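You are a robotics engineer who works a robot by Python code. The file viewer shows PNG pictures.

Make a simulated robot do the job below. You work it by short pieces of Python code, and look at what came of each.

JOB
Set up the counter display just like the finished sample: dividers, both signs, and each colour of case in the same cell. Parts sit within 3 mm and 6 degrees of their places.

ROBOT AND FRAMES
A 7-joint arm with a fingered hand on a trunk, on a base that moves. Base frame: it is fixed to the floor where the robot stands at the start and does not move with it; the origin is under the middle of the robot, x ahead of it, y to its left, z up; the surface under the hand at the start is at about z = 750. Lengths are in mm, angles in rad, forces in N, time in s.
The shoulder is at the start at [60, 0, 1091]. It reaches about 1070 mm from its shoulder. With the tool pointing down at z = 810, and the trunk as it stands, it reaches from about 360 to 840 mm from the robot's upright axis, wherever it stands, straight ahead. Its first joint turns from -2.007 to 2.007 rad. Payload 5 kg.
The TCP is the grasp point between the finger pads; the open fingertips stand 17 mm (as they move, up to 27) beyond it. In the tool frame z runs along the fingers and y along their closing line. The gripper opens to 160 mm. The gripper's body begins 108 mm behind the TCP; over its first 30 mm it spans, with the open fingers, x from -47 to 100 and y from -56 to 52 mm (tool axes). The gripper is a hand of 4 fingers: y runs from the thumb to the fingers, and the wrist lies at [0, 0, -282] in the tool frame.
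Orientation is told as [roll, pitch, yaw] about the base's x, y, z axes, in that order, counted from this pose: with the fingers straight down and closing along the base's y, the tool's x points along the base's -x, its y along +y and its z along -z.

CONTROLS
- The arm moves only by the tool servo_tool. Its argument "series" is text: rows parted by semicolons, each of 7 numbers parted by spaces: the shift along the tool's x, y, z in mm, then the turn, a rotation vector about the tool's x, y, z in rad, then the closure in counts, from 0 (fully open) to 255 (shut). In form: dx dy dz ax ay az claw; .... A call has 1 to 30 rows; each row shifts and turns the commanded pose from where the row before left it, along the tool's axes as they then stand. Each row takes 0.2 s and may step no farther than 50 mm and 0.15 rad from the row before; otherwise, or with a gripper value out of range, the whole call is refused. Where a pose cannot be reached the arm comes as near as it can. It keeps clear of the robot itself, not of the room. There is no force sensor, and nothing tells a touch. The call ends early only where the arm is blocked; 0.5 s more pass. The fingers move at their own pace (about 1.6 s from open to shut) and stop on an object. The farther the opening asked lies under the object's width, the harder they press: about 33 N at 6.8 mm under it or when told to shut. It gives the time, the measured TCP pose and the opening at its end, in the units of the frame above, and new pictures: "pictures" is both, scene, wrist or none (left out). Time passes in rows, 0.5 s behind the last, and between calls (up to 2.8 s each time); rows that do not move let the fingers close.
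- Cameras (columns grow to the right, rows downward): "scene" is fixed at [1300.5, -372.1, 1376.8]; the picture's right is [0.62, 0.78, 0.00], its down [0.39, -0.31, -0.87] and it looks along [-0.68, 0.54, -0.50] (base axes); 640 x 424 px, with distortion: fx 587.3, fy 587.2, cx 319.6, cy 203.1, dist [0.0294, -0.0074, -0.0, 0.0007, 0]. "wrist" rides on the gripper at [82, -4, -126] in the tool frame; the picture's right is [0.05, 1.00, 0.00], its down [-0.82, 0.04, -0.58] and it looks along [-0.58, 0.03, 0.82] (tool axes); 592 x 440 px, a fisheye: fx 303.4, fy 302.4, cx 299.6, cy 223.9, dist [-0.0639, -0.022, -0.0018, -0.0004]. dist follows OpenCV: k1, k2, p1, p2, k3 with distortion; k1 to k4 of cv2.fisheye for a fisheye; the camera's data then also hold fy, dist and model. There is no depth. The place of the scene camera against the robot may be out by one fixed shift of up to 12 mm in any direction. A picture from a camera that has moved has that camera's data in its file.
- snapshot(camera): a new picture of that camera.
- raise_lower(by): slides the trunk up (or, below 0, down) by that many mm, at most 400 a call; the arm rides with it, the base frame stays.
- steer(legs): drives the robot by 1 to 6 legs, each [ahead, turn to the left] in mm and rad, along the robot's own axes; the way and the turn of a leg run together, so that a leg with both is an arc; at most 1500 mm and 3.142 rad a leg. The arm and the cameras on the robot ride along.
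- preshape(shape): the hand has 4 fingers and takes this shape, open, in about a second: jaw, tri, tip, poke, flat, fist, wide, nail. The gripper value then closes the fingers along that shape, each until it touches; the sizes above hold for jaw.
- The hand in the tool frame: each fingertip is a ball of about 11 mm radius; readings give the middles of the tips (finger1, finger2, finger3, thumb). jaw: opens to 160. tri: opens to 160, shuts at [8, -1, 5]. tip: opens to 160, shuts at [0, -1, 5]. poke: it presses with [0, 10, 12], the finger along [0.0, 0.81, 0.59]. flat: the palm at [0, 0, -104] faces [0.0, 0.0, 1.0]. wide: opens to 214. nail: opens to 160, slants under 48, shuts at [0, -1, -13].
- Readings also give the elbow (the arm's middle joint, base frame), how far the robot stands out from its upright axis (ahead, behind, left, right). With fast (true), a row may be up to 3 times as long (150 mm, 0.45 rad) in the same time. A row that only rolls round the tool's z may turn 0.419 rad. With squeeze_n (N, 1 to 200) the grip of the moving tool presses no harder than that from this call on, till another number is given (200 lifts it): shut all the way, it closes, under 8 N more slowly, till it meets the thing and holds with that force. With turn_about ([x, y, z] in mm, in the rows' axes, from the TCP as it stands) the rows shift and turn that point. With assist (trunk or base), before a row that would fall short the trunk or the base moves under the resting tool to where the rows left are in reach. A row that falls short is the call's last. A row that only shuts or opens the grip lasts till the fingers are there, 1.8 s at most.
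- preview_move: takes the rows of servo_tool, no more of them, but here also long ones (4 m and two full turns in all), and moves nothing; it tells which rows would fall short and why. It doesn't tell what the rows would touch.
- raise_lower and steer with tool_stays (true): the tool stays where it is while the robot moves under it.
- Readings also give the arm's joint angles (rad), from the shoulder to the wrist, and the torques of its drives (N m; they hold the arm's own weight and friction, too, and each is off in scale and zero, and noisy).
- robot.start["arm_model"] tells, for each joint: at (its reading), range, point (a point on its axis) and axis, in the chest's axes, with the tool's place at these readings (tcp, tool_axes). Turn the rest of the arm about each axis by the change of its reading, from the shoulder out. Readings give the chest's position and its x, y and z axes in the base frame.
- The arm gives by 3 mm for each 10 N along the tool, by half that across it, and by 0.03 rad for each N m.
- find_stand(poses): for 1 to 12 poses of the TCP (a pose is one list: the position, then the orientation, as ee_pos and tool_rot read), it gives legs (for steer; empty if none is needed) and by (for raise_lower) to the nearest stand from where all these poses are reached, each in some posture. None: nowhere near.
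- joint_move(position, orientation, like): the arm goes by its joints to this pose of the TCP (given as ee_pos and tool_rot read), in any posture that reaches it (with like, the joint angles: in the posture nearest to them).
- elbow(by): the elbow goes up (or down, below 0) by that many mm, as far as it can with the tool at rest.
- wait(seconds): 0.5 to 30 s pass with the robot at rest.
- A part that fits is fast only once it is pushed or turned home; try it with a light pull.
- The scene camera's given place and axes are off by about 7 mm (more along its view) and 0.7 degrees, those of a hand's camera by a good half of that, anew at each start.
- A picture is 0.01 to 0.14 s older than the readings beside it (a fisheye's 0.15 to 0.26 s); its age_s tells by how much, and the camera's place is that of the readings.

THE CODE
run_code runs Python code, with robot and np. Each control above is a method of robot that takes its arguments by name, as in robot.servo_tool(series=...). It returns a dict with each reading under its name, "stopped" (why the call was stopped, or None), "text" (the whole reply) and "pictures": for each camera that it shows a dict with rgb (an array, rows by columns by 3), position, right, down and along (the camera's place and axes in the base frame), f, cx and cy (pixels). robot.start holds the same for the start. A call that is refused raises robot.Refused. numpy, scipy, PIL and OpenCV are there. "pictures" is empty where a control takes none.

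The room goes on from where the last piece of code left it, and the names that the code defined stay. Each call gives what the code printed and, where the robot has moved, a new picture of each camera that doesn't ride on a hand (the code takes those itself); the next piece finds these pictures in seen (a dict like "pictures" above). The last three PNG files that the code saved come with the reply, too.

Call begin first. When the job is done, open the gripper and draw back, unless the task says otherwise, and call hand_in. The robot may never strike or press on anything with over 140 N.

Request:
begin()

```text
The code runs in /workdir/runs/start0.
t: 0.0
ee_pos: [521.5, 308.9, 1040.8]
tool_rot: [-0.002, 0.001, -0.001]
opening: 160.1
shape: jaw
fingertips: [[29.5, 90.5, 6.7], [-0.2, 89.6, 7.0], [-30.1, 89.7, 7.3], [0.1, -91.8, 4.2]]
joint angles: [-0.367, 0.384, 0.288, 1.595, -0.513, 1.396, -1.29]
joint torques: [-0.81, -22.47, 1.52, -10.37, 0.18, 0.07, 0.01]
elbow: [225.1, 76.0, 1436.3]
trunk travel left (down, up): [-700.0, 290.0]
robot x, y, heading: [-1.0, -2.5, -0.003]
stands out: [578.0, 302.0, 411.0, 345.0]
chest position: [0.4, -0.1, 1092.3]
chest axes: [[1.0, 0.0, 0.0], [0.0, 1.0, -0.0001], [0.0, 0.0001, 1.0]]
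at 0 s; pictures: scene
```

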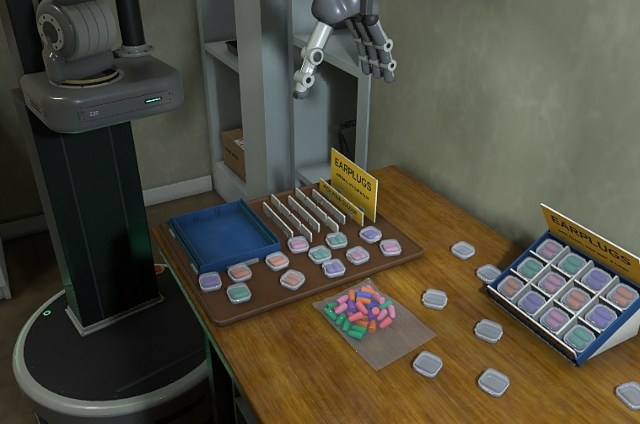

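```python
from PIL import Image
import cv2, json
print({k:(v if k not in('pictures',) else None) for k,v in robot.start.items() if k!='text'})
r=robot.snapshot(camera='wrist')
p=r['pictures']['wrist']
print({k:v for k,v in p.items() if k!='rgb'})
Image.fromarray(p['rgb']).resize((1184,880),Image.LANCZOS).save('w.png')
s=robot.start['pictures']['scene']
print({k:v for k,v in s.items() if k!='rgb'})
Image.fromarray(s['rgb'][130:340,150:450]).resize((1500,1050),Image.BICUBIC).save('s1.png')
Image.fromarray(s['rgb'][190:400,440:640]).resize((1000,1050),Image.BICUBIC).save('s2.png')
```

```text
{'stopped': None, 't': 0.0, 'ee_pos': [521.5, 308.9, 1040.8], 'tool_rot': [-0.002, 0.001, -0.001], 'opening': 160.1, 'shape': 'jaw', 'fingertips': [[29.5, 90.5, 6.7], [-0.2, 89.6, 7.0], [-30.1, 89.7, 7.3], [0.1, -91.8, 4.2]], 'joint angles': [-0.367, 0.384, 0.288, 1.595, -0.513, 1.396, -1.29], 'joint torques': [-0.81, -22.47, 1.52, -10.37, 0.18, 0.07, 0.01], 'elbow': [225.1, 76.0, 1436.3], 'trunk travel left (down, up)': [-700.0, 290.0], 'robot x, y, heading': [-1.0, -2.5, -0.003], 'stands out': [578.0, 302.0, 411.0, 345.0], 'chest position': [0.4, -0.1, 1092.3], 'chest axes': [[1.0, 0.0, 0.0], [0.0, 1.0, -0.0001], [0.0, 0.0001, 1.0]], 'pictures': None, 'arm_model': {'at': [-0.366, 0.3831, 0.28815, 1.59488, -0.51243, 1.39609, -1.28962], 'range': [[-1.95477, 1.95477], [-0.31416, 2.70526], [-2.56563, 2.56563], [0.03491, 2.56563], [-2.86234, 2.86234], [-2.86234, 2.86234], [-3.00197, 3.00197]], 'point': [[60.0, -0.1, -99.9], [59.9, -0.2, 0.1], [100.5, 15.3, 107.7], [223.8, 74.6, 344.8], [328.9, 153.5, 333.2], [521.3, 308.6, 231.5], [521.3, 308.6, 161.5]], 'axis': [[0.0, 0.0001, -1.0], [-0.3579, 0.9338, 0.0001], [0.349, 0.1336, 0.9275], [-0.5893, 0.8009, 0.1063], [0.7201, 0.5803, -0.3805],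 [-0.2401, 0.832, -0.5001], [0.0001, 0.0001, -1.0]], 'slides': [False, False, False, False, False, False, False], 'tcp': [521.4, 308.6, -50.2], 'tool_axes': [[-1.0, 0.0001, -0.0001], [0.0001, 1.0, 0.0001], [0.0001, 0.0001, -1.0]]}}
{'position': array([ 438.4,  305.7, 1167.3]), 'right': array([-4.890e-02,  9.988e-01,  1.000e-04]), 'down': array([0.8155, 0.0398, 0.5773]), 'along': array([ 0.5766,  0.0283, -0.8165]), 'f': 303.4, 'cx': 299.6, 'cy': 223.9, 'fy': 302.4, 'dist': array([-0.0639, -0.022 , -0.0018, -0.0004]), 'model': 'fisheye', 'age_s': 0.204}
{'position': array([1300.5, -372.1, 1376.8]), 'right': array([0.6215, 0.7834, 0.    ]), 'down': array([ 0.3885, -0.3082, -0.8684]), 'along': array([-0.6803,  0.5396, -0.4959]), 'f': 587.3, 'cx': 319.6, 'cy': 203.1, 'fy': 587.2, 'dist': array([ 0.0294, -0.0074, -0.    ,  0.0007,  0.    ]), 'model': 'radial', 'age_s': 0.072}
at 0 s; pictures: w.png, s1.png, s2.png
```

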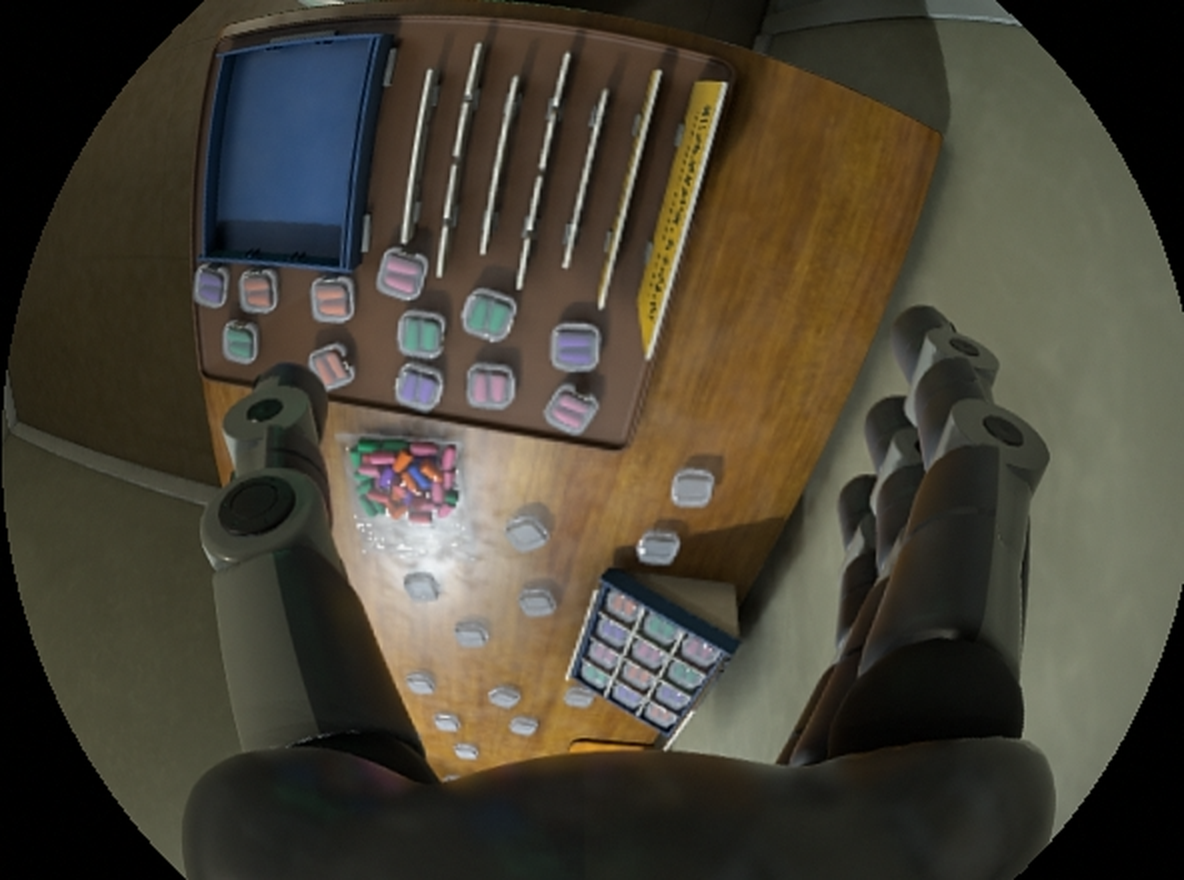

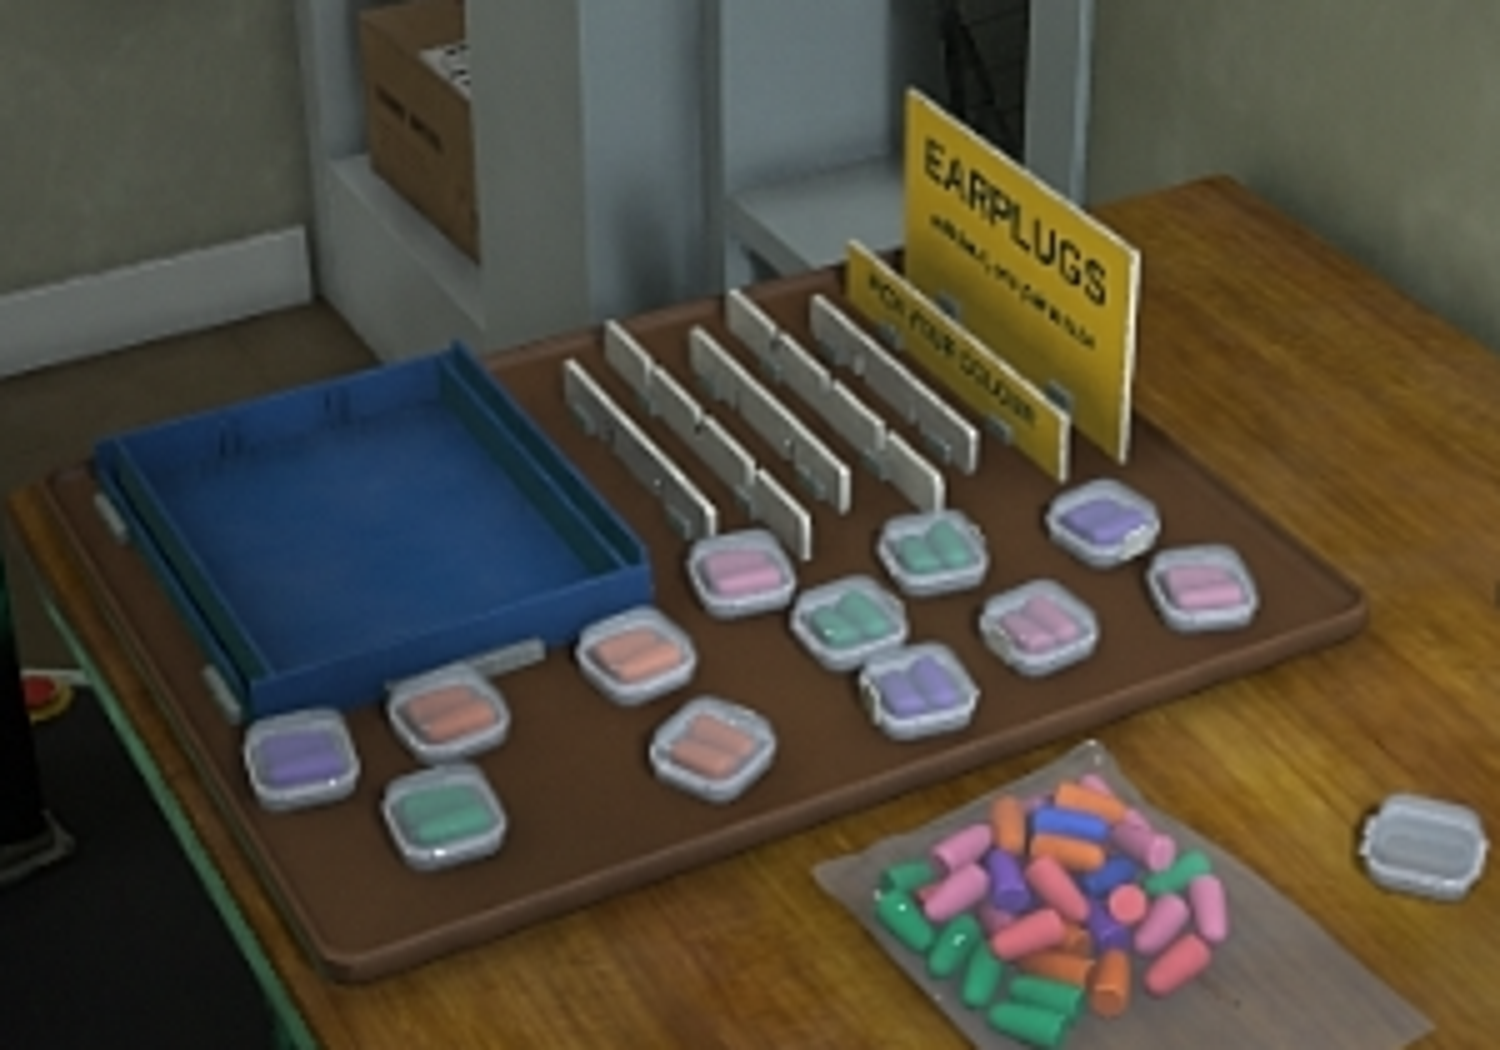

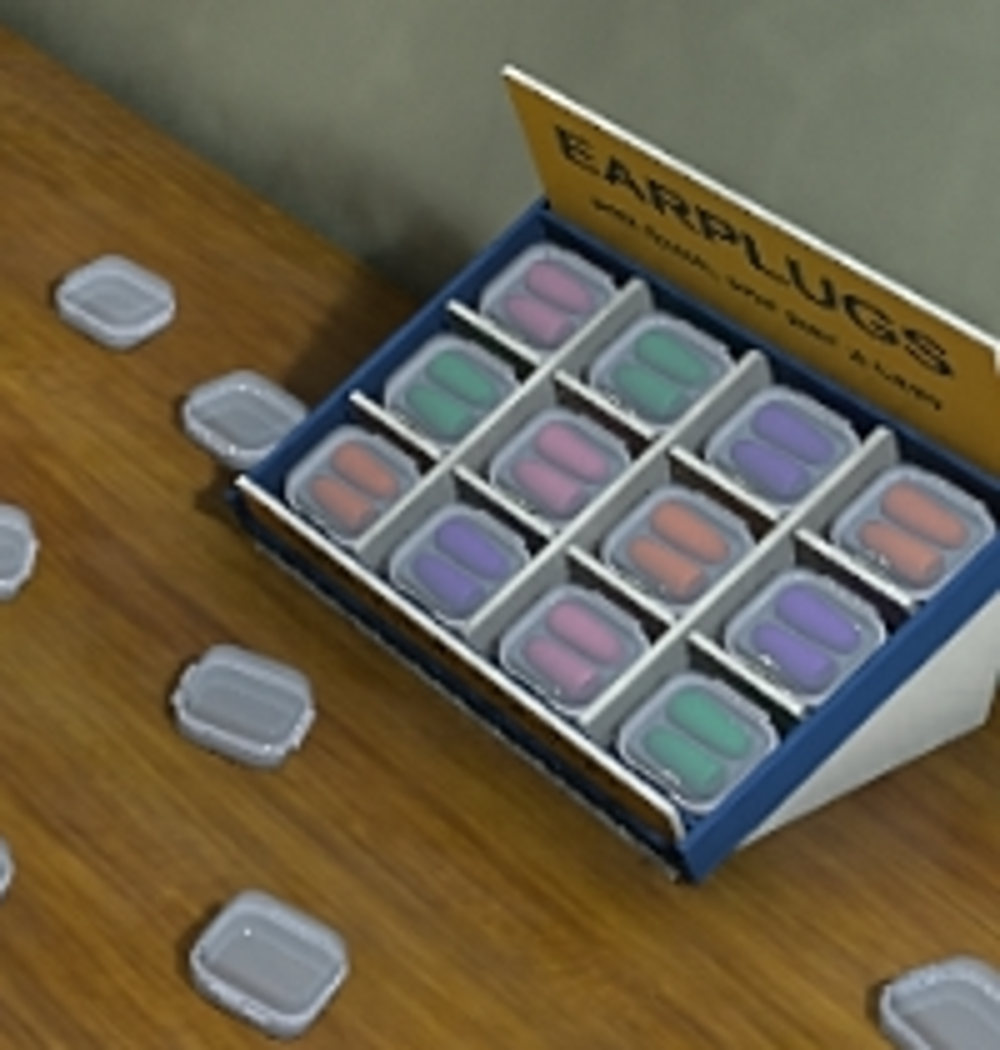

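```python
import time
from scipy.spatial.transform import Rotation as Rot
from scipy.optimize import least_squares
R0=np.diag([-1.,1,-1])
def rpy2R(rpy): return Rot.from_euler('xyz',rpy).as_matrix()@R0
def R2rpy(R): return Rot.from_matrix(R@R0.T).as_euler('xyz')
S={}  # state
def upd(r):
    if 'ee_pos' in r:
        S['p']=np.array(r['ee_pos'],float); S['R']=rpy2R(r['tool_rot']); S['r']=r
    return r
upd(robot.start)
def camR(c): return np.stack([c['right'],c['down'],c['along']],1).astype(float)
def unproj(c,uv):
    uv=np.array(uv,float).reshape(-1,1,2)
    K=np.array([[c['f'],0,c['cx']],[0,c['fy'],c['cy']],[0,0,1.]])
    if c['model']=='fisheye':
        xd=(uv[:,0,0]-c['cx'])/c['f']; yd=(uv[:,0,1]-c['cy'])/c['fy']
        rd=np.hypot(xd,yd); th=rd.copy(); k=c['dist']
        for _ in range(20):
            f=th*(1+k[0]*th**2+k[1]*th**4+k[2]*th**6+k[3]*th**8)-rd
            df=1+3*k[0]*th**2+5*k[1]*th**4+7*k[2]*th**6+9*k[3]*th**8
            th=th-f/df
        s=np.sin(th)/np.maximum(rd,1e-9)
        d=np.stack([xd*s,yd*s,np.cos(th)],1)
    else:
        n=cv2.undistortPoints(uv,K,np.array(c['dist'],float))[:,0]
        d=np.c_[n,np.ones(len(n))]; d/=np.linalg.norm(d,axis=1)[:,None]
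    return d@camR(c).T
def proj(c,P):
    P=np.array(P,float).reshape(-1,3)
    q=(P-c['position'])@camR(c)
    k=c['dist']
    if c['model']=='fisheye':
        r=np.hypot(q[:,0],q[:,1]); th=np.arctan2(r,q[:,2])
        td=th*(1+k[0]*th**2+k[1]*th**4+k[2]*th**6+k[3]*th**8)
        s=td/np.maximum(r,1e-9)
        return np.stack([c['cx']+c['f']*q[:,0]*s,c['cy']+c['fy']*q[:,1]*s],1)
    x=q[:,0]/q[:,2]; y=q[:,1]/q[:,2]; r2=x*x+y*y
    a=1+k[0]*r2+k[1]*r2**2+k[4]*r2**3
    xd=x*a+2*k[2]*x*y+k[3]*(r2+2*x*x); yd=y*a+k[2]*(r2+2*y*y)+2*k[3]*x*y
    return np.stack([c['cx']+c['f']*xd,c['cy']+c['fy']*yd],1)
def onz(c,uv,z):
    d=unproj(c,uv); t=(z-c['position'][2])/d[:,2]
    return c['position']+d*t[:,None]
def tri(obs):
    A=np.zeros((3,3)); b=np.zeros(3)
    for c,uv in obs:
        d=unproj(c,uv)[0]; M=np.eye(3)-np.outer(d,d); A+=M; b+=M@c['position']
    X=np.linalg.solve(A,b)
    return X,[np.round(proj(c,X)[0]-np.array(uv),1) for c,uv in obs]
np.set_printoptions(precision=2,suppress=True,linewidth=160)
w0=p; s0=s
def S1(u,v): return (150+(u+.5)/5-.5,130+(v+.5)/5-.5)
def S2(u,v): return (440+(u+.5)/5-.5,190+(v+.5)/5-.5)
def W2(u,v): return ((u+.5)/2-.5,(v+.5)/2-.5)
for n,a,b in [('sign top near robot',S1(910,90),W2(727,83)),('sign top far',S1(1137,250),W2(652,358)),('box back-left',S1(457,342),W2(390,35)),('box back-right',S1(648,562),W2(355,268)),
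  ('box fl',S1(97,442),W2(217,54)),('box fr',S1(250,685),W2(200,258)),('tray c',S1(1362,605),W2(626,445)),('sample FL',S2(238,482),W2(597,592)),('sample FR',S2(680,830),W2(568,680)),('case',S1(1203,585),W2(571,408))]:
    print(n,*tri([(s0,a),(w0,b)]))
print(r['text'])
```

```text
sign top near robot [426.13 362.46 861.85] [array([ 3.1, -0.5]), array([-5.4, -4.1])]
sign top far [588.16 338.92 859.52] [array([ 2.3, -0.9]), array([-3.3, -2.7])]
box back-left [386.   161.5  786.47] [array([5.2, 1.6]), array([-6.3, -3.4])]
box back-right [558.37 132.92 782.69] [array([4.5, 0.5]), array([-4.6, -2.8])]
box fl [360.83  10.36 782.19] [array([4. , 2.3]), array([-3.7, -1.3])]
box fr [536.93 -17.04 780.  ] [array([5.3, 2. ]), array([-4.4, -2. ])]
tray c [715.71 337.5  764.25] [array([ 2. , -0.8]), array([-1.9, -1.6])]
sample FL [871.41 321.23 785.78] [array([ 2.3, -1.3]), array([-1.7, -1.5])]
sample FR [1042.5   295.79  779.57] [array([ 2.2, -1.4]), array([-1.1, -1.1])]
case [678.19 292.38 771.72] [array([ 2.1, -0.6]), array([-2.1, -1.7])]
taken
at 0 s; pictures: none, as the robot has not moved
```

```python
import pickle
from scipy.spatial.transform import Slerp
S['claw']=0
def rows_to(p0,Ra,p1,Rb,claw,step=40,astep=0.12,n=None):
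    rv=Rot.from_matrix(Ra.T@Rb).as_rotvec()
    if n is None: n=max(1,int(np.ceil(max(np.linalg.norm(p1-p0)/step,np.linalg.norm(rv)/astep))))
    out=[];R=Ra.copy();dR=Rot.from_rotvec(rv/n).as_matrix()
    for i in range(n):
        d=R.T@((p1-p0)/n); out.append([*d,*(rv/n),claw]); R=R@dR
    return out
def fmt(rows): return '; '.join(' '.join(f'{x:.3f}' for x in r[:3])+' '+' '.join(f'{x:.5f}' for x in r[3:6])+f' {int(round(r[6]))}' for r in rows)
def run(rows,**kw):
    for i in range(0,len(rows),30):
        r=upd(robot.servo_tool(series=fmt(rows[i:i+30]),**kw))
        S['claw']=rows[min(i+29,len(rows)-1)][6]
        if r['stopped']:
            print('STOPPED',r['stopped']); break
    return r
def goto(p,R=None,claw=None,step=40,astep=0.12,v=True,**kw):
    p=np.array(p,float)
    if R is None: R=S['R']
    elif np.shape(R)==(3,): R=rpy2R(R)
    if claw is None: claw=S['claw']
    r=run(rows_to(S['p'],S['R'],p,R,claw,step,astep),**kw)
    if v: print('at',S['p'],np.round(r['tool_rot'],3).tolist(),'err',S['p']-p,'aerr',np.round(Rot.from_matrix(S['R']@R.T).as_rotvec(),3).tolist(),'open',r['opening'])
    return r
V=[]
def snap(name=None,scale=2):
    r=robot.snapshot(camera='wrist'); c=dict(r['pictures']['wrist']); c['tp']=S['p'].copy(); c['tR']=S['R'].copy(); c['i']=len(V); V.append(c)
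    if name: Image.fromarray(c['rgb']).resize((592*scale,440*scale),Image.BICUBIC).save(name)
    return c
c=dict(w0); c['tp']=S['p'].copy(); c['tR']=S['R'].copy(); c['i']=0; V.append(c)
goto([480,100,900],[0,0,-0.16]); snap('a.png')
print(S['r']['text'])
goto([520,250,920],[0,0,-0.16]); snap('b.png')
goto([640,150,900],[0,0,-0.16]); snap('c.png')
```

```text
at [478.7 100.3 899.7] [0.008, 0.003, -0.155] err [-1.3  0.3 -0.3] aerr [0.008, 0.002, 0.005] open 160.1
t: 1.9
ee_pos: [478.7, 100.3, 899.7]
tool_rot: [0.008, 0.003, -0.155]
opening: 160.1
shape: jaw
fingertips: [[30.2, 89.5, 6.7], [0.2, 90.7, 6.2], [-29.8, 90.3, 6.1], [0.1, -91.8, 4.2]]
joint angles: [-0.065, 0.279, 0.18, 2.152, -0.279, 0.831, -1.347]
joint torques: [-0.85, -18.26, 0.08, -7.3, 0.09, -0.03, 0.05]
elbow: [201.5, 14.1, 1450.8]
joints allow a turn about the tool's z of: [6.283, -2.269]
trunk travel left (down, up): [-700.0, 290.0]
robot x, y, heading: [-1.0, -2.5, -0.003]
stands out: [541.0, 302.0, 345.0, 345.0]
chest position: [0.3, 0.0, 1092.4]
chest axes: [[1.0, 0.0, 0.0], [0.0, 1.0, -0.0003], [0.0, 0.0003, 1.0]]
at [523.1 250.1 919.1] [-0.008, -0.005, -0.164] err [ 3.1  0.1 -0.9] aerr [-0.009, -0.004, -0.004] open 160.1
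at [638.9 150.3 898.6] [0.004, 0.005, -0.163] err [-1.1  0.3 -1.4] aerr [0.005, 0.004, -0.003] open 160.1
at 4 s; pictures: scene, a.png, b.png, c.png
```

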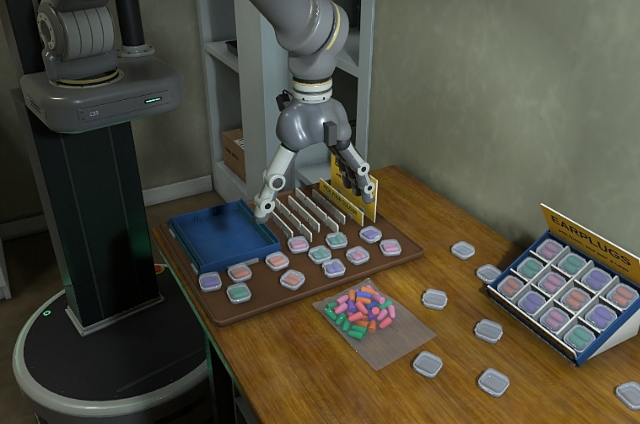

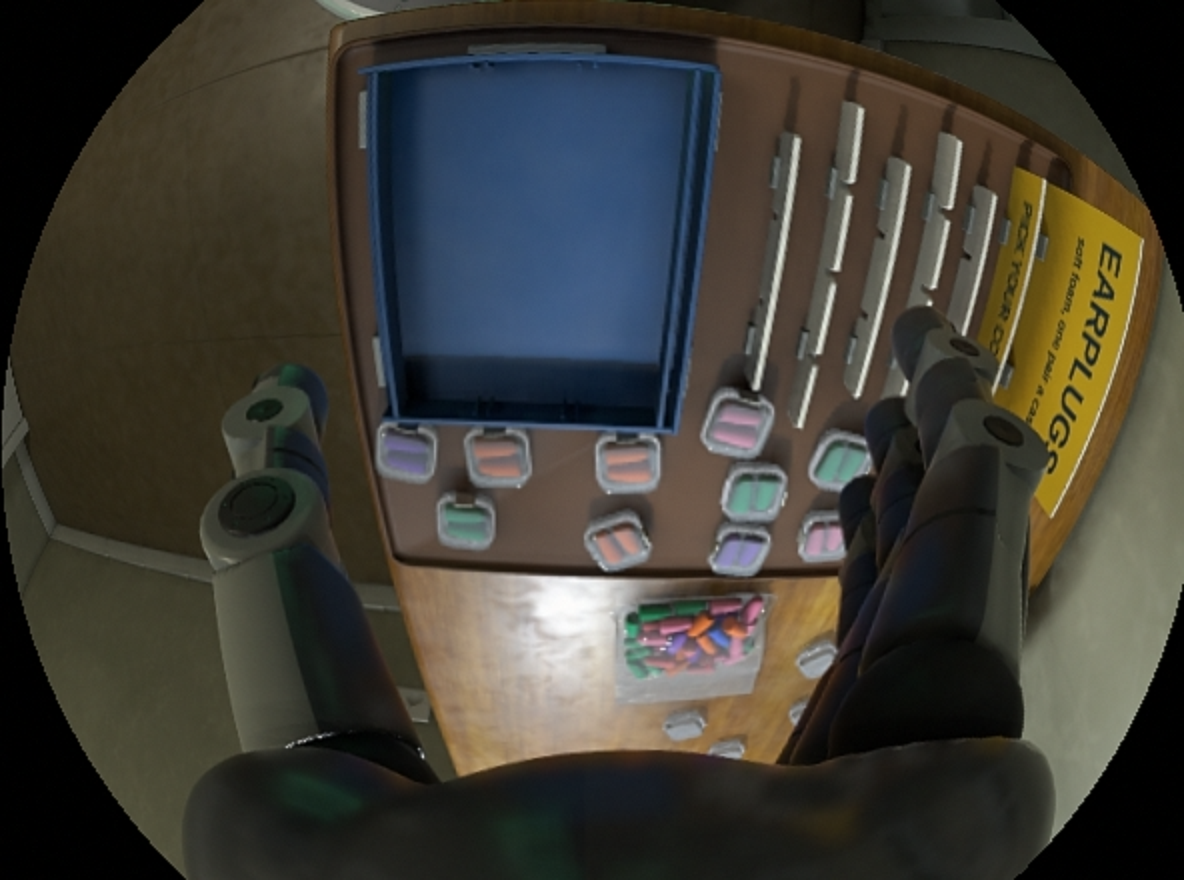

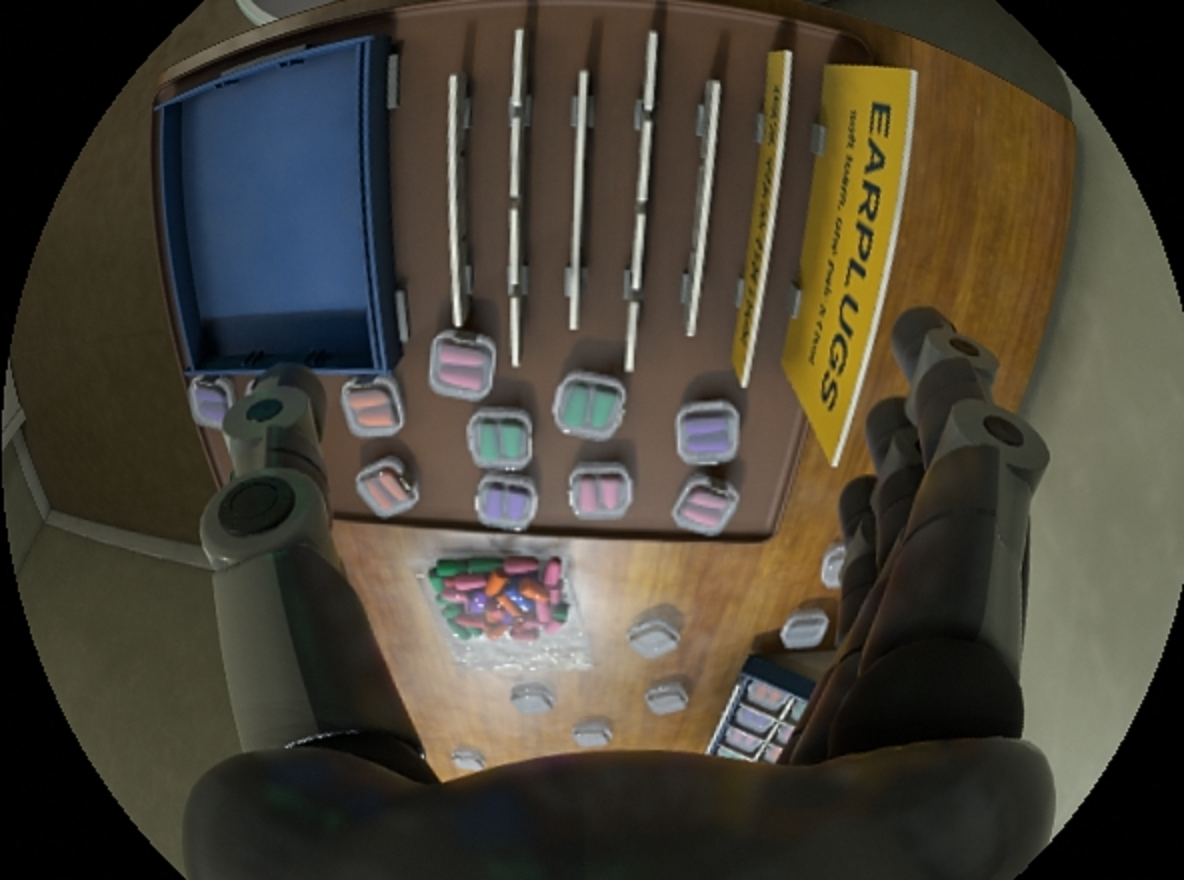

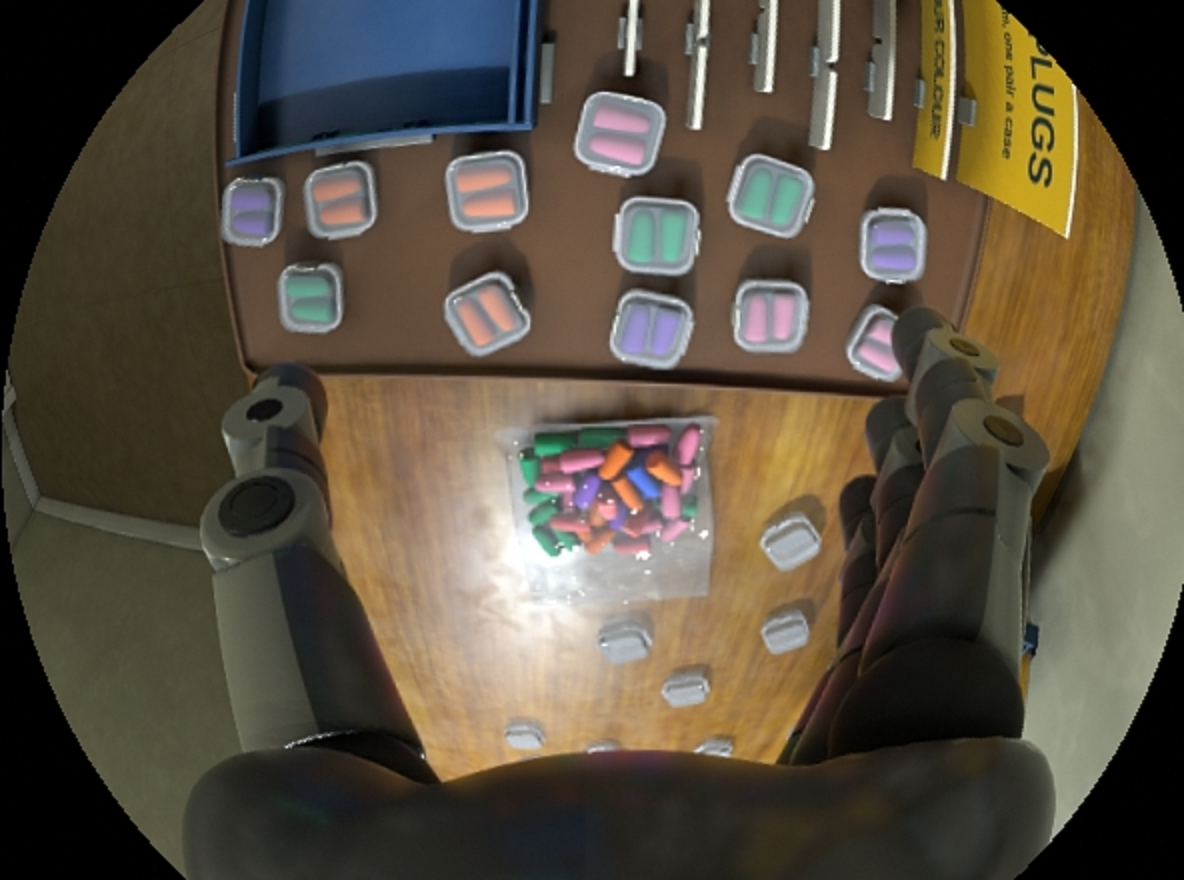

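```python
def show(r): print(r['t'],r['ee_pos'],r['tool_rot'],r['joint angles'])
show(S['r'])
for i in range(3): show(run([[0,0,0,0,0,0,0]]))
show(upd(robot.wait(seconds=1)))
for d in ([10,0,0],[-10,0,0],[0,10,0],[0,-10,0],[0,0,-10],[0,0,10],[1,0,0],[1,0,0],[-1,0,0],[-1,0,0]):
    print(d,end=' '); show(run([[*d,0,0,0,0]]))
```

```text
4.5 [638.9, 150.3, 898.6] [0.004, 0.005, -0.163] [-0.117, 0.635, 0.183, 1.576, -0.426, 1.107, -1.367]
4.7 [639.0, 150.0, 898.2] [0.004, 0.001, -0.163] [-0.119, 0.634, 0.183, 1.58, -0.428, 1.103, -1.363]
5.0 [638.8, 150.3, 898.2] [0.002, 0.001, -0.163] [-0.12, 0.632, 0.183, 1.581, -0.428, 1.101, -1.361]
5.3 [638.8, 150.4, 898.3] [0.002, 0.001, -0.163] [-0.12, 0.632, 0.183, 1.581, -0.428, 1.101, -1.361]
6.3 [638.8, 150.4, 898.3] [0.002, 0.001, -0.163] [-0.12, 0.632, 0.183, 1.581, -0.428, 1.101, -1.361]
[10, 0, 0] 7.0 [630.1, 150.9, 898.6] [0.002, 0.001, -0.163] [-0.124, 0.611, 0.185, 1.616, -0.422, 1.084, -1.346]
[-10, 0, 0] 7.6 [639.4, 151.3, 899.5] [0.002, 0.001, -0.163] [-0.12, 0.632, 0.183, 1.58, -0.429, 1.107, -1.363]
[0, 10, 0] 8.2 [639.6, 161.3, 900.4] [0.002, 0.001, -0.163] [-0.138, 0.639, 0.185, 1.564, -0.435, 1.115, -1.347]
[0, -10, 0] 8.8 [637.6, 150.2, 899.1] [0.004, 0.001, -0.163] [-0.119, 0.63, 0.185, 1.581, -0.428, 1.103, -1.363]
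[0, 0, -10] 9.3 [640.2, 149.9, 910.6] [0.004, -0.001, -0.163] [-0.119, 0.616, 0.185, 1.574, -0.433, 1.126, -1.37]
[0, 0, 10] 9.9 [639.7, 151.6, 899.4] [0.002, 0.001, -0.163] [-0.119, 0.63, 0.185, 1.581, -0.429, 1.105, -1.361]
[1, 0, 0] 10.1 [639.8, 151.5, 899.4] [0.002, 0.001, -0.163] [-0.119, 0.63, 0.185, 1.581, -0.429, 1.103, -1.361]
[1, 0, 0] 10.5 [637.1, 149.0, 899.3] [0.002, 0.001, -0.163] [-0.119, 0.628, 0.185, 1.588, -0.428, 1.1, -1.36]
[-1, 0, 0] 10.8 [637.3, 149.1, 899.4] [0.002, 0.001, -0.163] [-0.119, 0.627, 0.185, 1.587, -0.428, 1.1, -1.36]
[-1, 0, 0] 11.2 [638.4, 149.8, 899.1] [0.002, 0.001, -0.163] [-0.117, 0.628, 0.185, 1.585, -0.429, 1.101, -1.361]
at 11 s; pictures: scene
```

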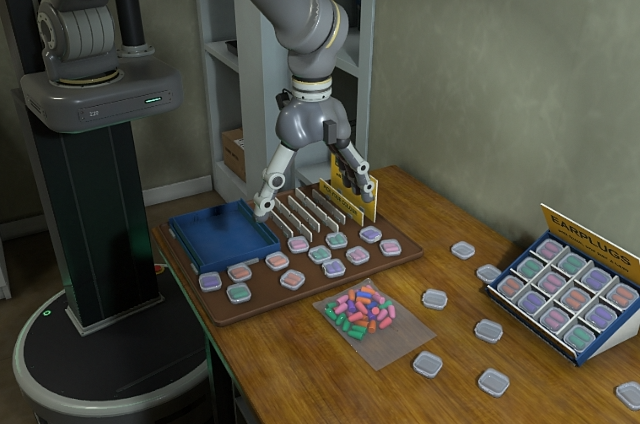

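```python
S['cp']=np.array([638.9,150.6,899.1]); S['cR']=rpy2R([0.002,0.001,-0.163])
LOG=[]
def apply_rows(rows):
    for r in rows:
        S['cp']=S['cp']+S['cR']@np.round(np.array(r[:3]),3); S['cR']=S['cR']@Rot.from_rotvec(np.round(r[3:6],5)).as_matrix()
def run(rows,**kw):
    for i in range(0,len(rows),30):
        ch=rows[i:i+30]
        r=upd(robot.servo_tool(series=fmt(ch),**kw))
        S['claw']=ch[-1][6]
        apply_rows(ch)
        if r['stopped']:
            print('STOPPED',r['stopped']); print(r['text']); S['cp']=S['p'].copy(); S['cR']=S['R'].copy(); raise RuntimeError('stopped')
    return r
def goto(p=None,R=None,claw=None,step=40,astep=0.12,v=True,settle=0.6,**kw):
    p=S['cp'].copy() if p is None else np.array(p,float)
    if R is None: R=S['cR']
    elif np.shape(R)==(3,): R=rpy2R(R)
    if claw is None: claw=S['claw']
    r=run(rows_to(S['cp'],S['cR'],p,R,claw,step,astep),**kw)
    if settle: r=upd(robot.wait(seconds=settle))
    e=S['p']-p; ae=Rot.from_matrix(S['R']@R.T).as_rotvec()
    LOG.append((p,R,e,ae))
    if v: print('at',S['p'],np.round(r['tool_rot'],3).tolist(),'err',e,'aerr',np.round(ae,3).tolist(),'open',r['opening'],'q7',r['joint angles'][6])
    return r
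def snap(name=None,scale=2):
    r=robot.snapshot(camera='wrist'); c=dict(r['pictures']['wrist']); c['tp']=S['p'].copy(); c['tR']=S['R'].copy(); c['cp']=S['cp'].copy(); c['cR']=S['cR'].copy(); c['i']=len(V); c['rd']=S['r']; V.append(c)
    if name: Image.fromarray(c['rgb']).resize((592*scale,440*scale),Image.BICUBIC).save(name)
    return c
V.clear()
Y=-0.16
snap()
goto([600,60,880],[0,0,Y]); snap()
goto([520,70,860],[0,0,Y]); snap()
goto([460,70,850],[0,0,Y]); snap('a.png')
goto([500,170,900],[0,0,Y]); snap()
goto([560,260,920],[0,0,Y]); snap()
goto([520,200,920],[0,0,Y-0.8]); snap()
goto([500,180,900],[0,0,Y-1.57]); snap()
goto([470,60,860],[0,0,Y-1.57]); snap('b.png')
goto([600,100,880],[0,0,Y-1.57]); snap()
goto([600,100,900],[0,0,Y-2.3]); snap()
goto([560,100,900],[0,0,Y-3.14]); snap()
goto([450,70,860],[0,0,Y-3.14]); snap('c.png')
```

```text
at [600.7  58.4 880.7] [0.002, 0.003, -0.163] err [ 0.7 -1.6  0.7] aerr [0.002, 0.003, -0.003] open 160.1 q7 -1.457
at [518.4  68.8 859. ] [0.0, 0.0, -0.154] err [-1.6 -1.2 -1. ] aerr [0.0, 0.0, 0.006] open 160.1 q7 -1.36
at [459.4  67.4 850.6] [0.003, 0.002, -0.154] err [-0.6 -2.6  0.6] aerr [0.003, 0.002, 0.006] open 160.1 q7 -1.309
at [496.9 168.6 901.5] [0.003, 0.002, -0.154] err [-3.1 -1.4  1.5] aerr [0.003, 0.002, 0.006] open 160.1 q7 -1.194
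at [557.6 260.1 919.9] [0.001, 0.002, -0.155] err [-2.4  0.1 -0.1] aerr [0.001, 0.002, 0.005] open 160.1 q7 -1.127
at [519.7 199.4 919.7] [0.003, 0.0, -0.957] err [-0.3 -0.6 -0.3] aerr [0.002, -0.002, 0.003] open 160.1 q7 -0.443
at [501.6 178.  900.5] [0.001, 0.001, -1.728] err [ 1.6 -2.   0.5] aerr [0.001, -0.001, 0.002] open 160.1 q7 0.265
at [470.1  58.7 859.1] [0.002, 0.001, -1.727] err [ 0.1 -1.3 -0.9] aerr [0.001, -0.002, 0.003] open 160.1 q7 0.054
at [601.6  96.5 879.3] [-0.002, 0.001, -1.726] err [ 1.6 -3.5 -0.7] aerr [0.001, 0.002, 0.004] open 160.1 q7 0.016
at [600.2  98.6 900.7] [0.0, 0.0, -2.46] err [ 0.2 -1.4  0.7] aerr [0.0, 0.0, 0.0] open 160.1 q7 0.651
at [559.4  98.9 899.9] [0.002, 0.002, 2.984] err [-0.6 -1.1 -0.1] aerr [-0.002, -0.002, 0.001] open 160.1 q7 1.422
at [452.2  67.7 860. ] [0.002, 0.002, 2.984] err [ 2.2 -2.3  0. ] aerr [-0.002, -0.002, 0.001] open 160.1 q7 1.466
at 34 s; pictures: scene, a.png, b.png, c.png
```

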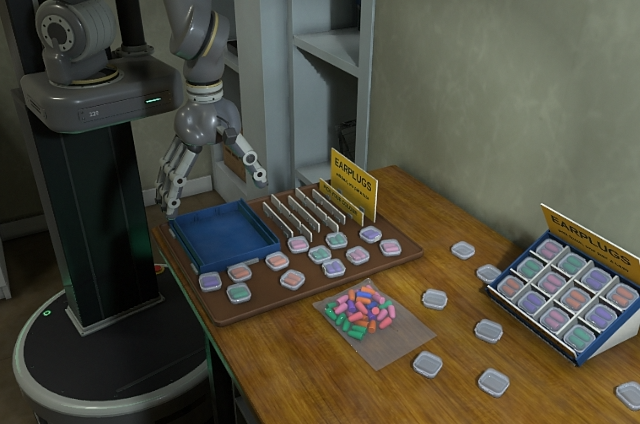

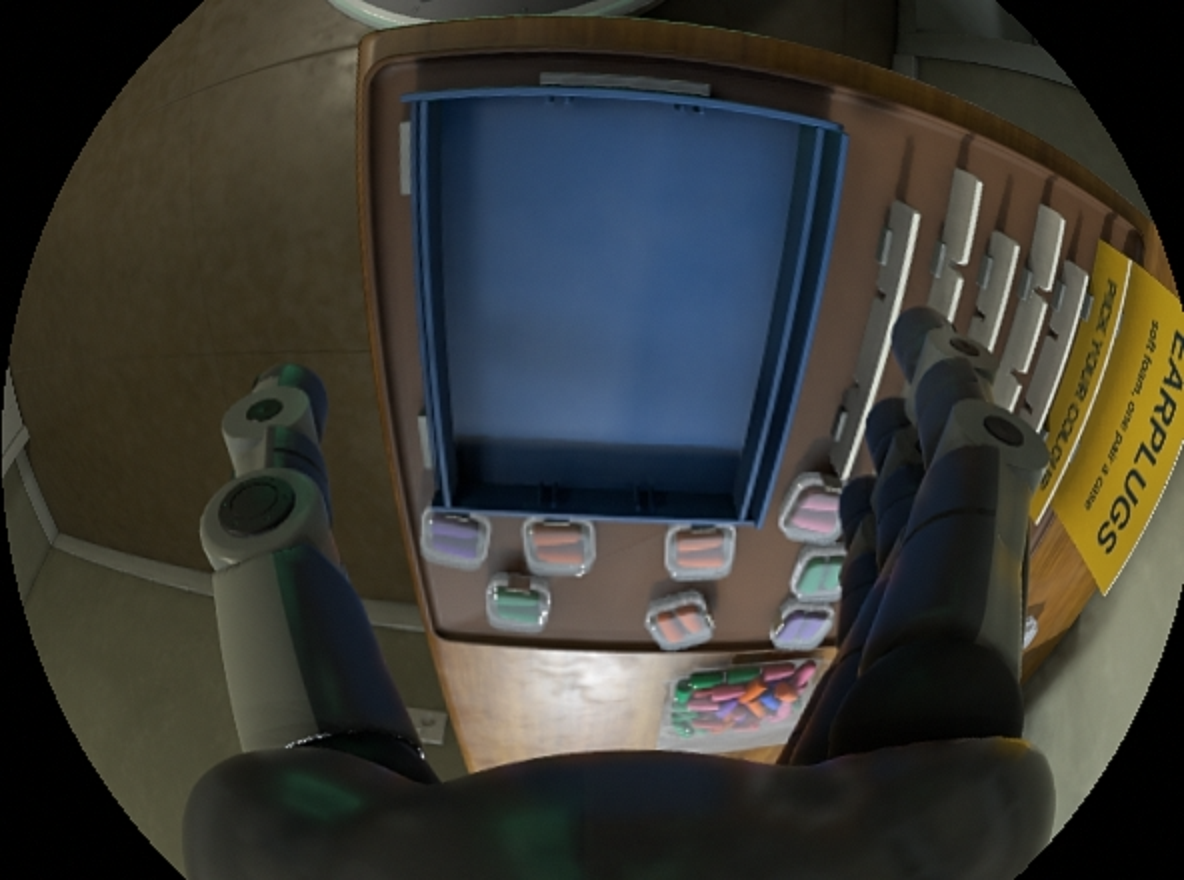

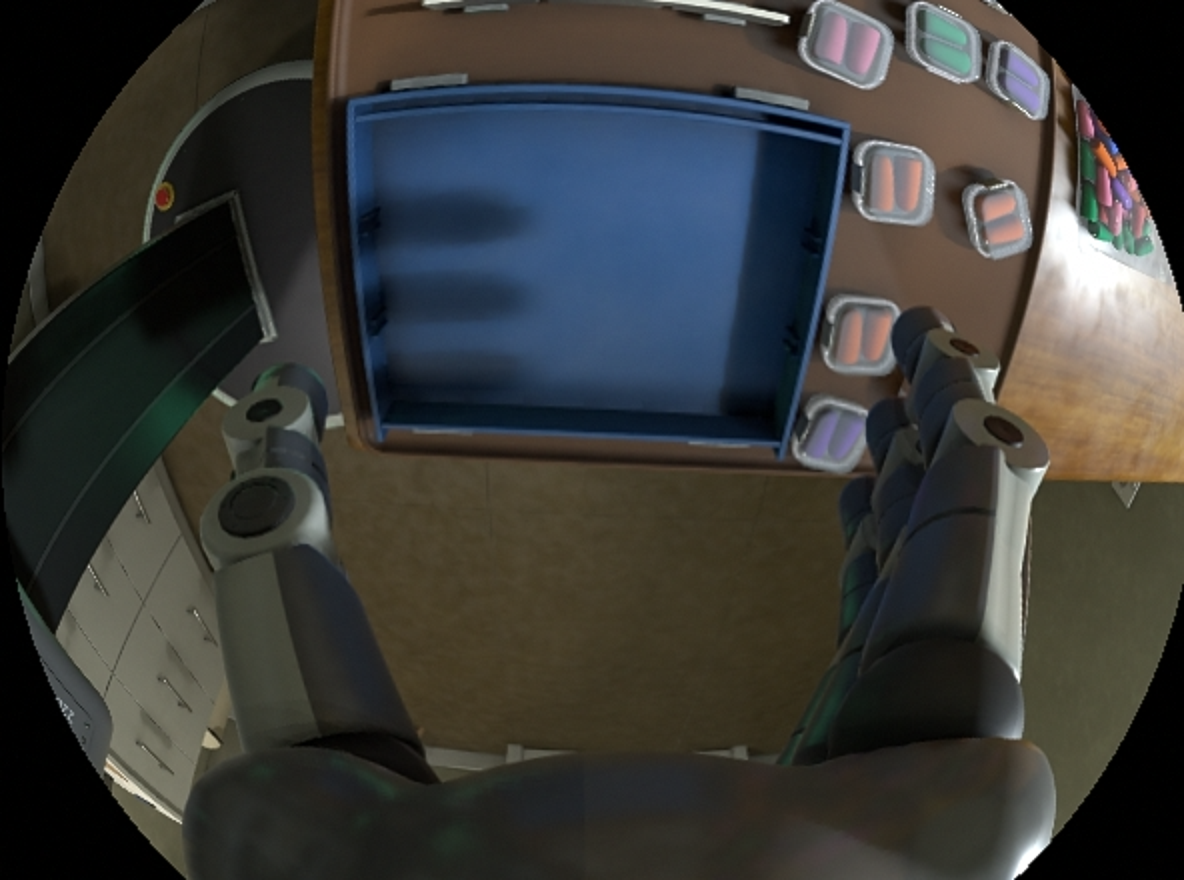

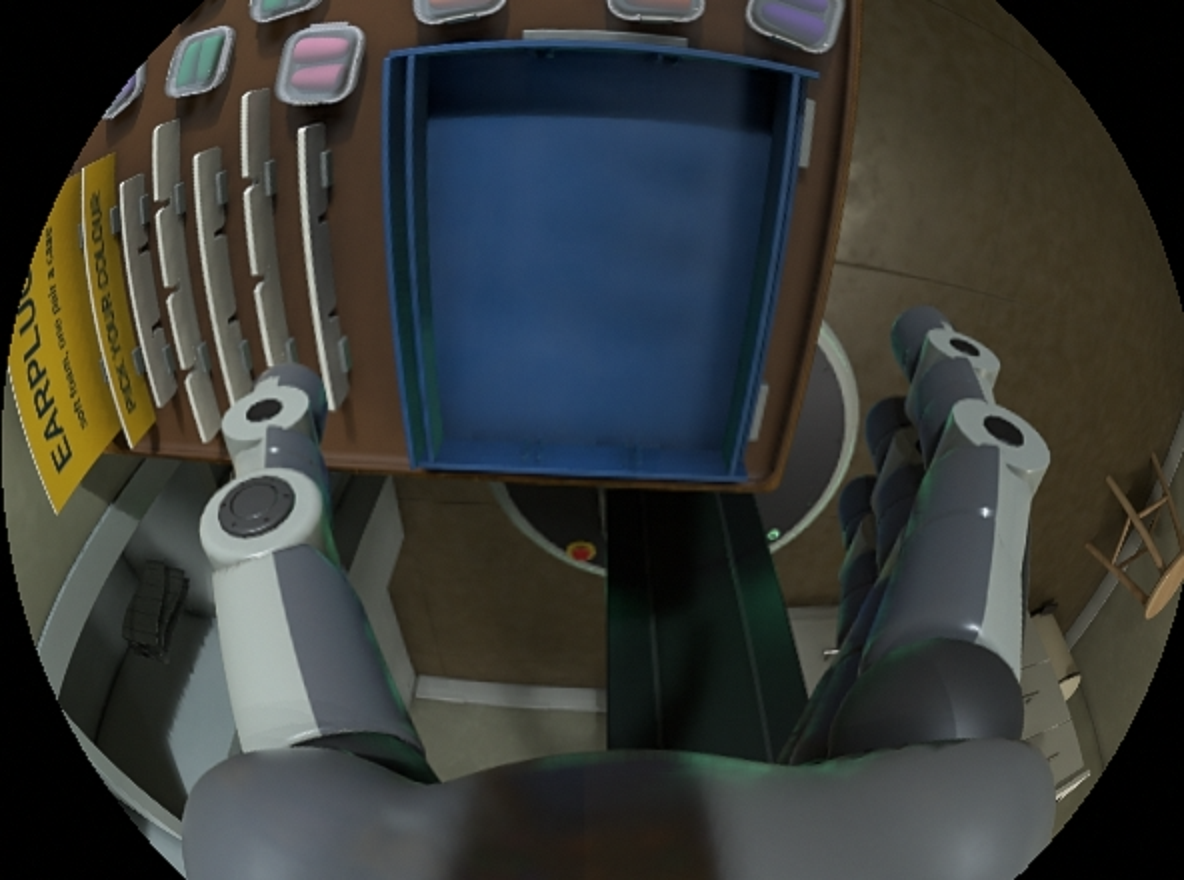

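```python
goto([600,150,980],[0,0,Y-3.14]); snap()
def Rtilt(a,head,yaw):
    # tilt tool z by a toward heading 'head'
    ax=np.array([np.sin(head),-np.cos(head),0])
    return Rot.from_rotvec(ax*a).as_matrix()@rpy2R([0,0,yaw])
Rt=Rtilt(0.7,0.3,Y-3.14); print(Rt)
rows=rows_to(S['cp'],S['cR'],np.array([900,270,980.]),Rt,0)
print(robot.preview_move(series=fmt(rows))['text'])
```

```text
at [600.2 148.2 981.8] [0.003, 0.004, 2.986] err [ 0.2 -1.8  1.8] aerr [-0.004, -0.003, 0.003] open 160.1 q7 1.454
[[ 0.79 -0.06  0.62]
 [-0.22 -0.96  0.19]
 [ 0.58 -0.29 -0.76]]
every row is in reach
fingertips at the last pose, as now bent (base frame): [[923.0, 178.0, 968.0], [899.0, 184.0, 950.0], [875.0, 191.0, 933.0], [908.0, 358.0, 1004.0]]
at 36 s; pictures: scene
```

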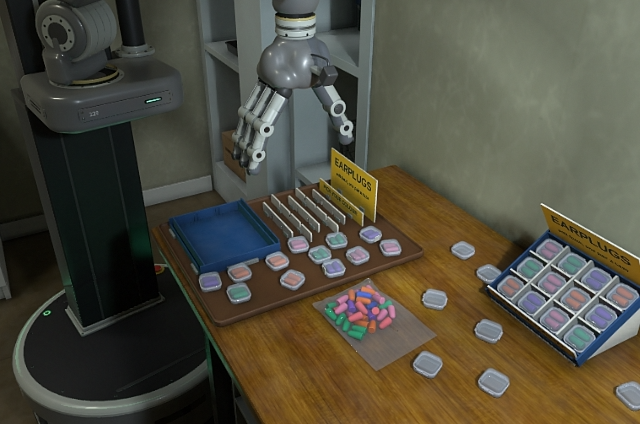

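```python
goto([900,270,980],Rt); c=snap('a.png')
```

```text
at [901.5 269.5 982.2] [-0.357, 0.614, 2.871] err [ 1.5 -0.5  2.2] aerr [0.001, 0.002, 0.003] open 160.1 q7 1.595
at 39 s; pictures: scene, a.png
```

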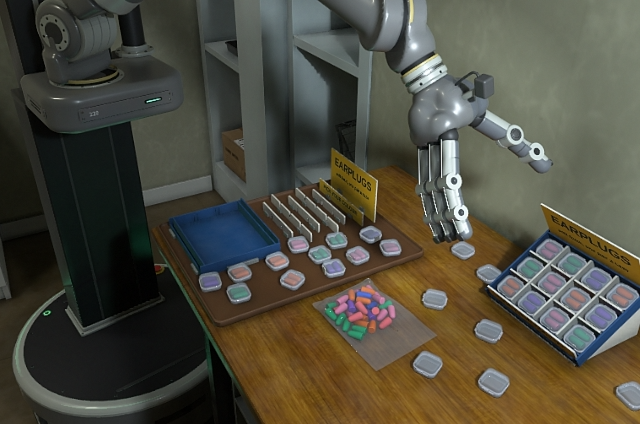

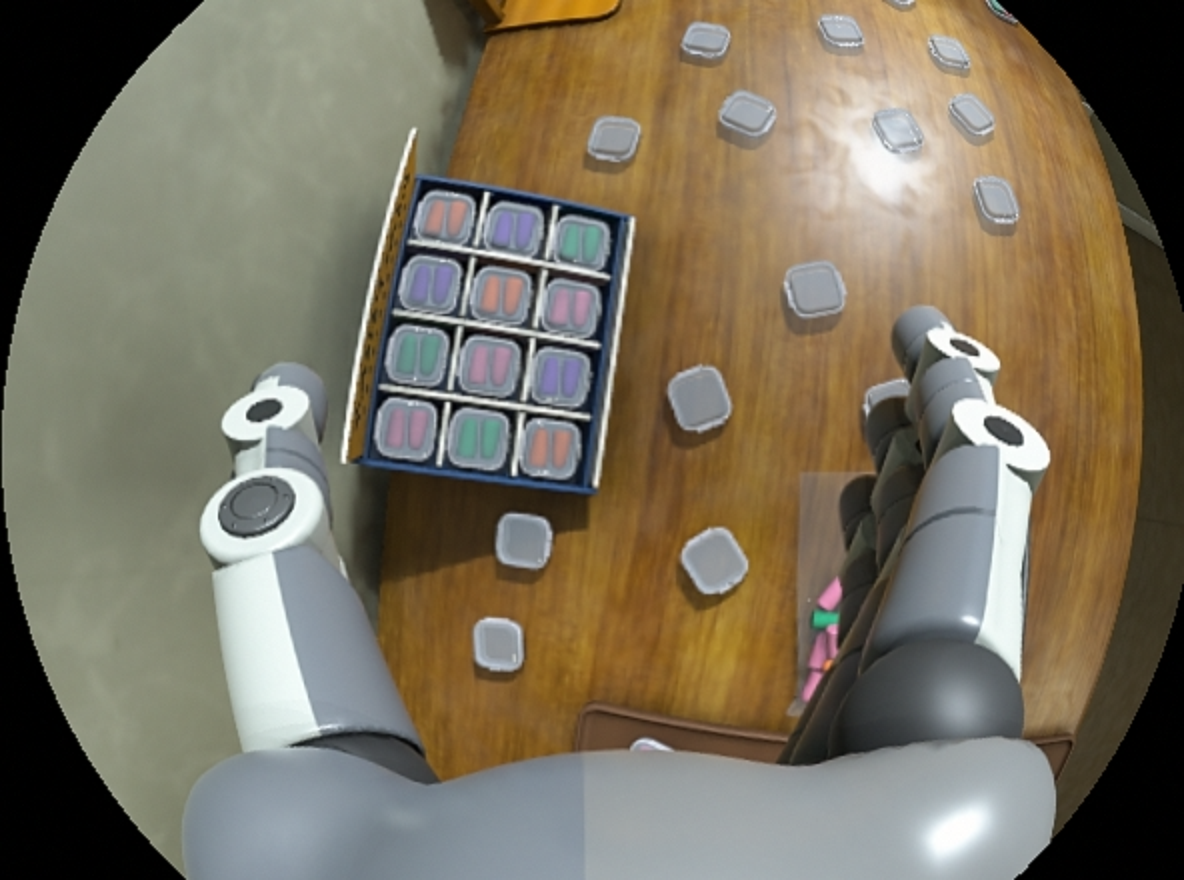

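```python
print(tri([(s0,S2(508,70)),(c,W2(345,461))]))
print(tri([(s0,S2(238,482)),(c,W2(596,485))]))
print(tri([(s0,S2(680,830)),(c,W2(633,218))]))
print(tri([(s0,S2(542,203)),(c,W2(364,462))]))
for tgt in ([940,280,900],[950,270,870]):
    rows=rows_to(S['cp'],S['cR'],np.array(tgt,float),Rt,0)
    print(robot.preview_move(series=fmt(rows))['text'])
```

```text
(array([894.69, 391.24, 925.46]), [array([ 2.2, -1.1]), array([3.6, 2.2])])
(array([878.27, 318.46, 788.61]), [array([5., 0.]), array([4.5, 5. ])])
(array([1045.28,  294.94,  781.3 ]), [array([ 4. , -0.9]), array([3.2, 2.8])])
(array([896.04, 428.51, 862.69]), [array([ 2.2, -1. ]), array([2.9, 1.9])])
every row is in reach
fingertips at the last pose, as now bent (base frame): [[962.0, 188.0, 888.0], [939.0, 194.0, 870.0], [915.0, 201.0, 853.0], [948.0, 368.0, 924.0]]
every row is in reach
fingertips at the last pose, as now bent (base frame): [[972.0, 178.0, 858.0], [949.0, 184.0, 840.0], [925.0, 191.0, 823.0], [958.0, 358.0, 894.0]]
at 39 s; pictures: scene
```

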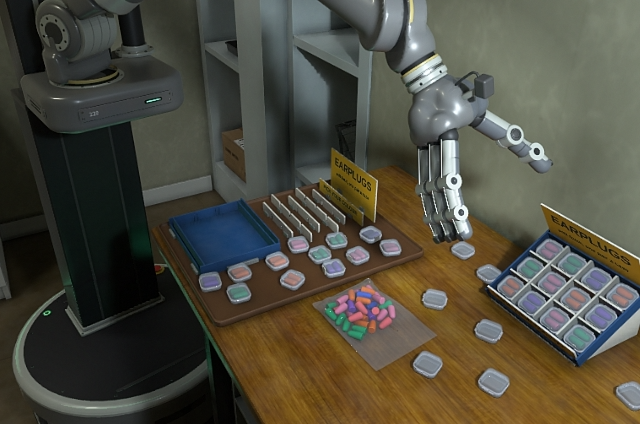

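```python
Rt2=Rtilt(0.8,0.65,Y-3.14+0.3)
tgt=np.array([955,250,890.])
rows=rows_to(S['cp'],S['cR'],tgt,Rt2,0)
print(robot.preview_move(series=fmt(rows))['text'])
```

```text
every row is in reach
fingertips at the last pose, as now bent (base frame): [[1006.0, 170.0, 874.0], [982.0, 171.0, 855.0], [959.0, 171.0, 836.0], [934.0, 334.0, 920.0]]
at 39 s; pictures: scene
```

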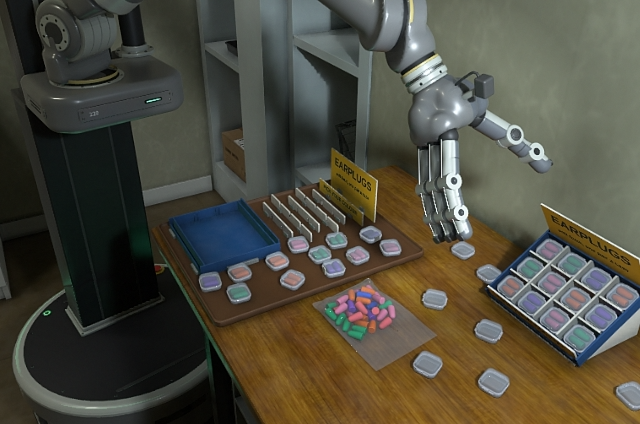

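```python
goto([930,245,950],Rt2); snap()
goto(tgt,Rt2); c=snap('a.png')
def rect(c,origin,ex,ey,w,h,res=0.25,avg=None):
    # orthographic resample on a plane; origin = centre; ex to the right, ey up
    xs=(np.arange(int(w/res))+.5)*res-w/2; ys=h/2-(np.arange(int(h/res))+.5)*res
    X,Yy=np.meshgrid(xs,ys)
    P=np.array(origin,float)+X[...,None]*np.array(ex)+Yy[...,None]*np.array(ey)
    uv=proj(c,P.reshape(-1,3)).reshape(X.shape+(2,)).astype(np.float32)
    return cv2.remap(c['rgb'] if avg is None else avg,uv[...,0],uv[...,1],cv2.INTER_CUBIC)
ex=np.array([167,-23.5,0]);ex/=np.linalg.norm(ex)
ey=np.array([17.8,110,74.]);ey-=ex*(ey@ex);ey/=np.linalg.norm(ey)
Image.fromarray(rect(c,[968,362,818],ex,ey,220,180,0.17)).save('b.png')
```

```text
at [931.7 243.6 951.5] [-0.47, 0.675, 3.116] err [ 1.7 -1.4  1.5] aerr [0.004, 0.002, 0.002] open 160.1 q7 0.979
at [956.4 248.5 891.1] [-0.47, 0.675, 3.116] err [ 1.4 -1.5  1.1] aerr [0.004, 0.002, 0.002] open 160.1 q7 0.974
at 42 s; pictures: scene, a.png, b.png
```

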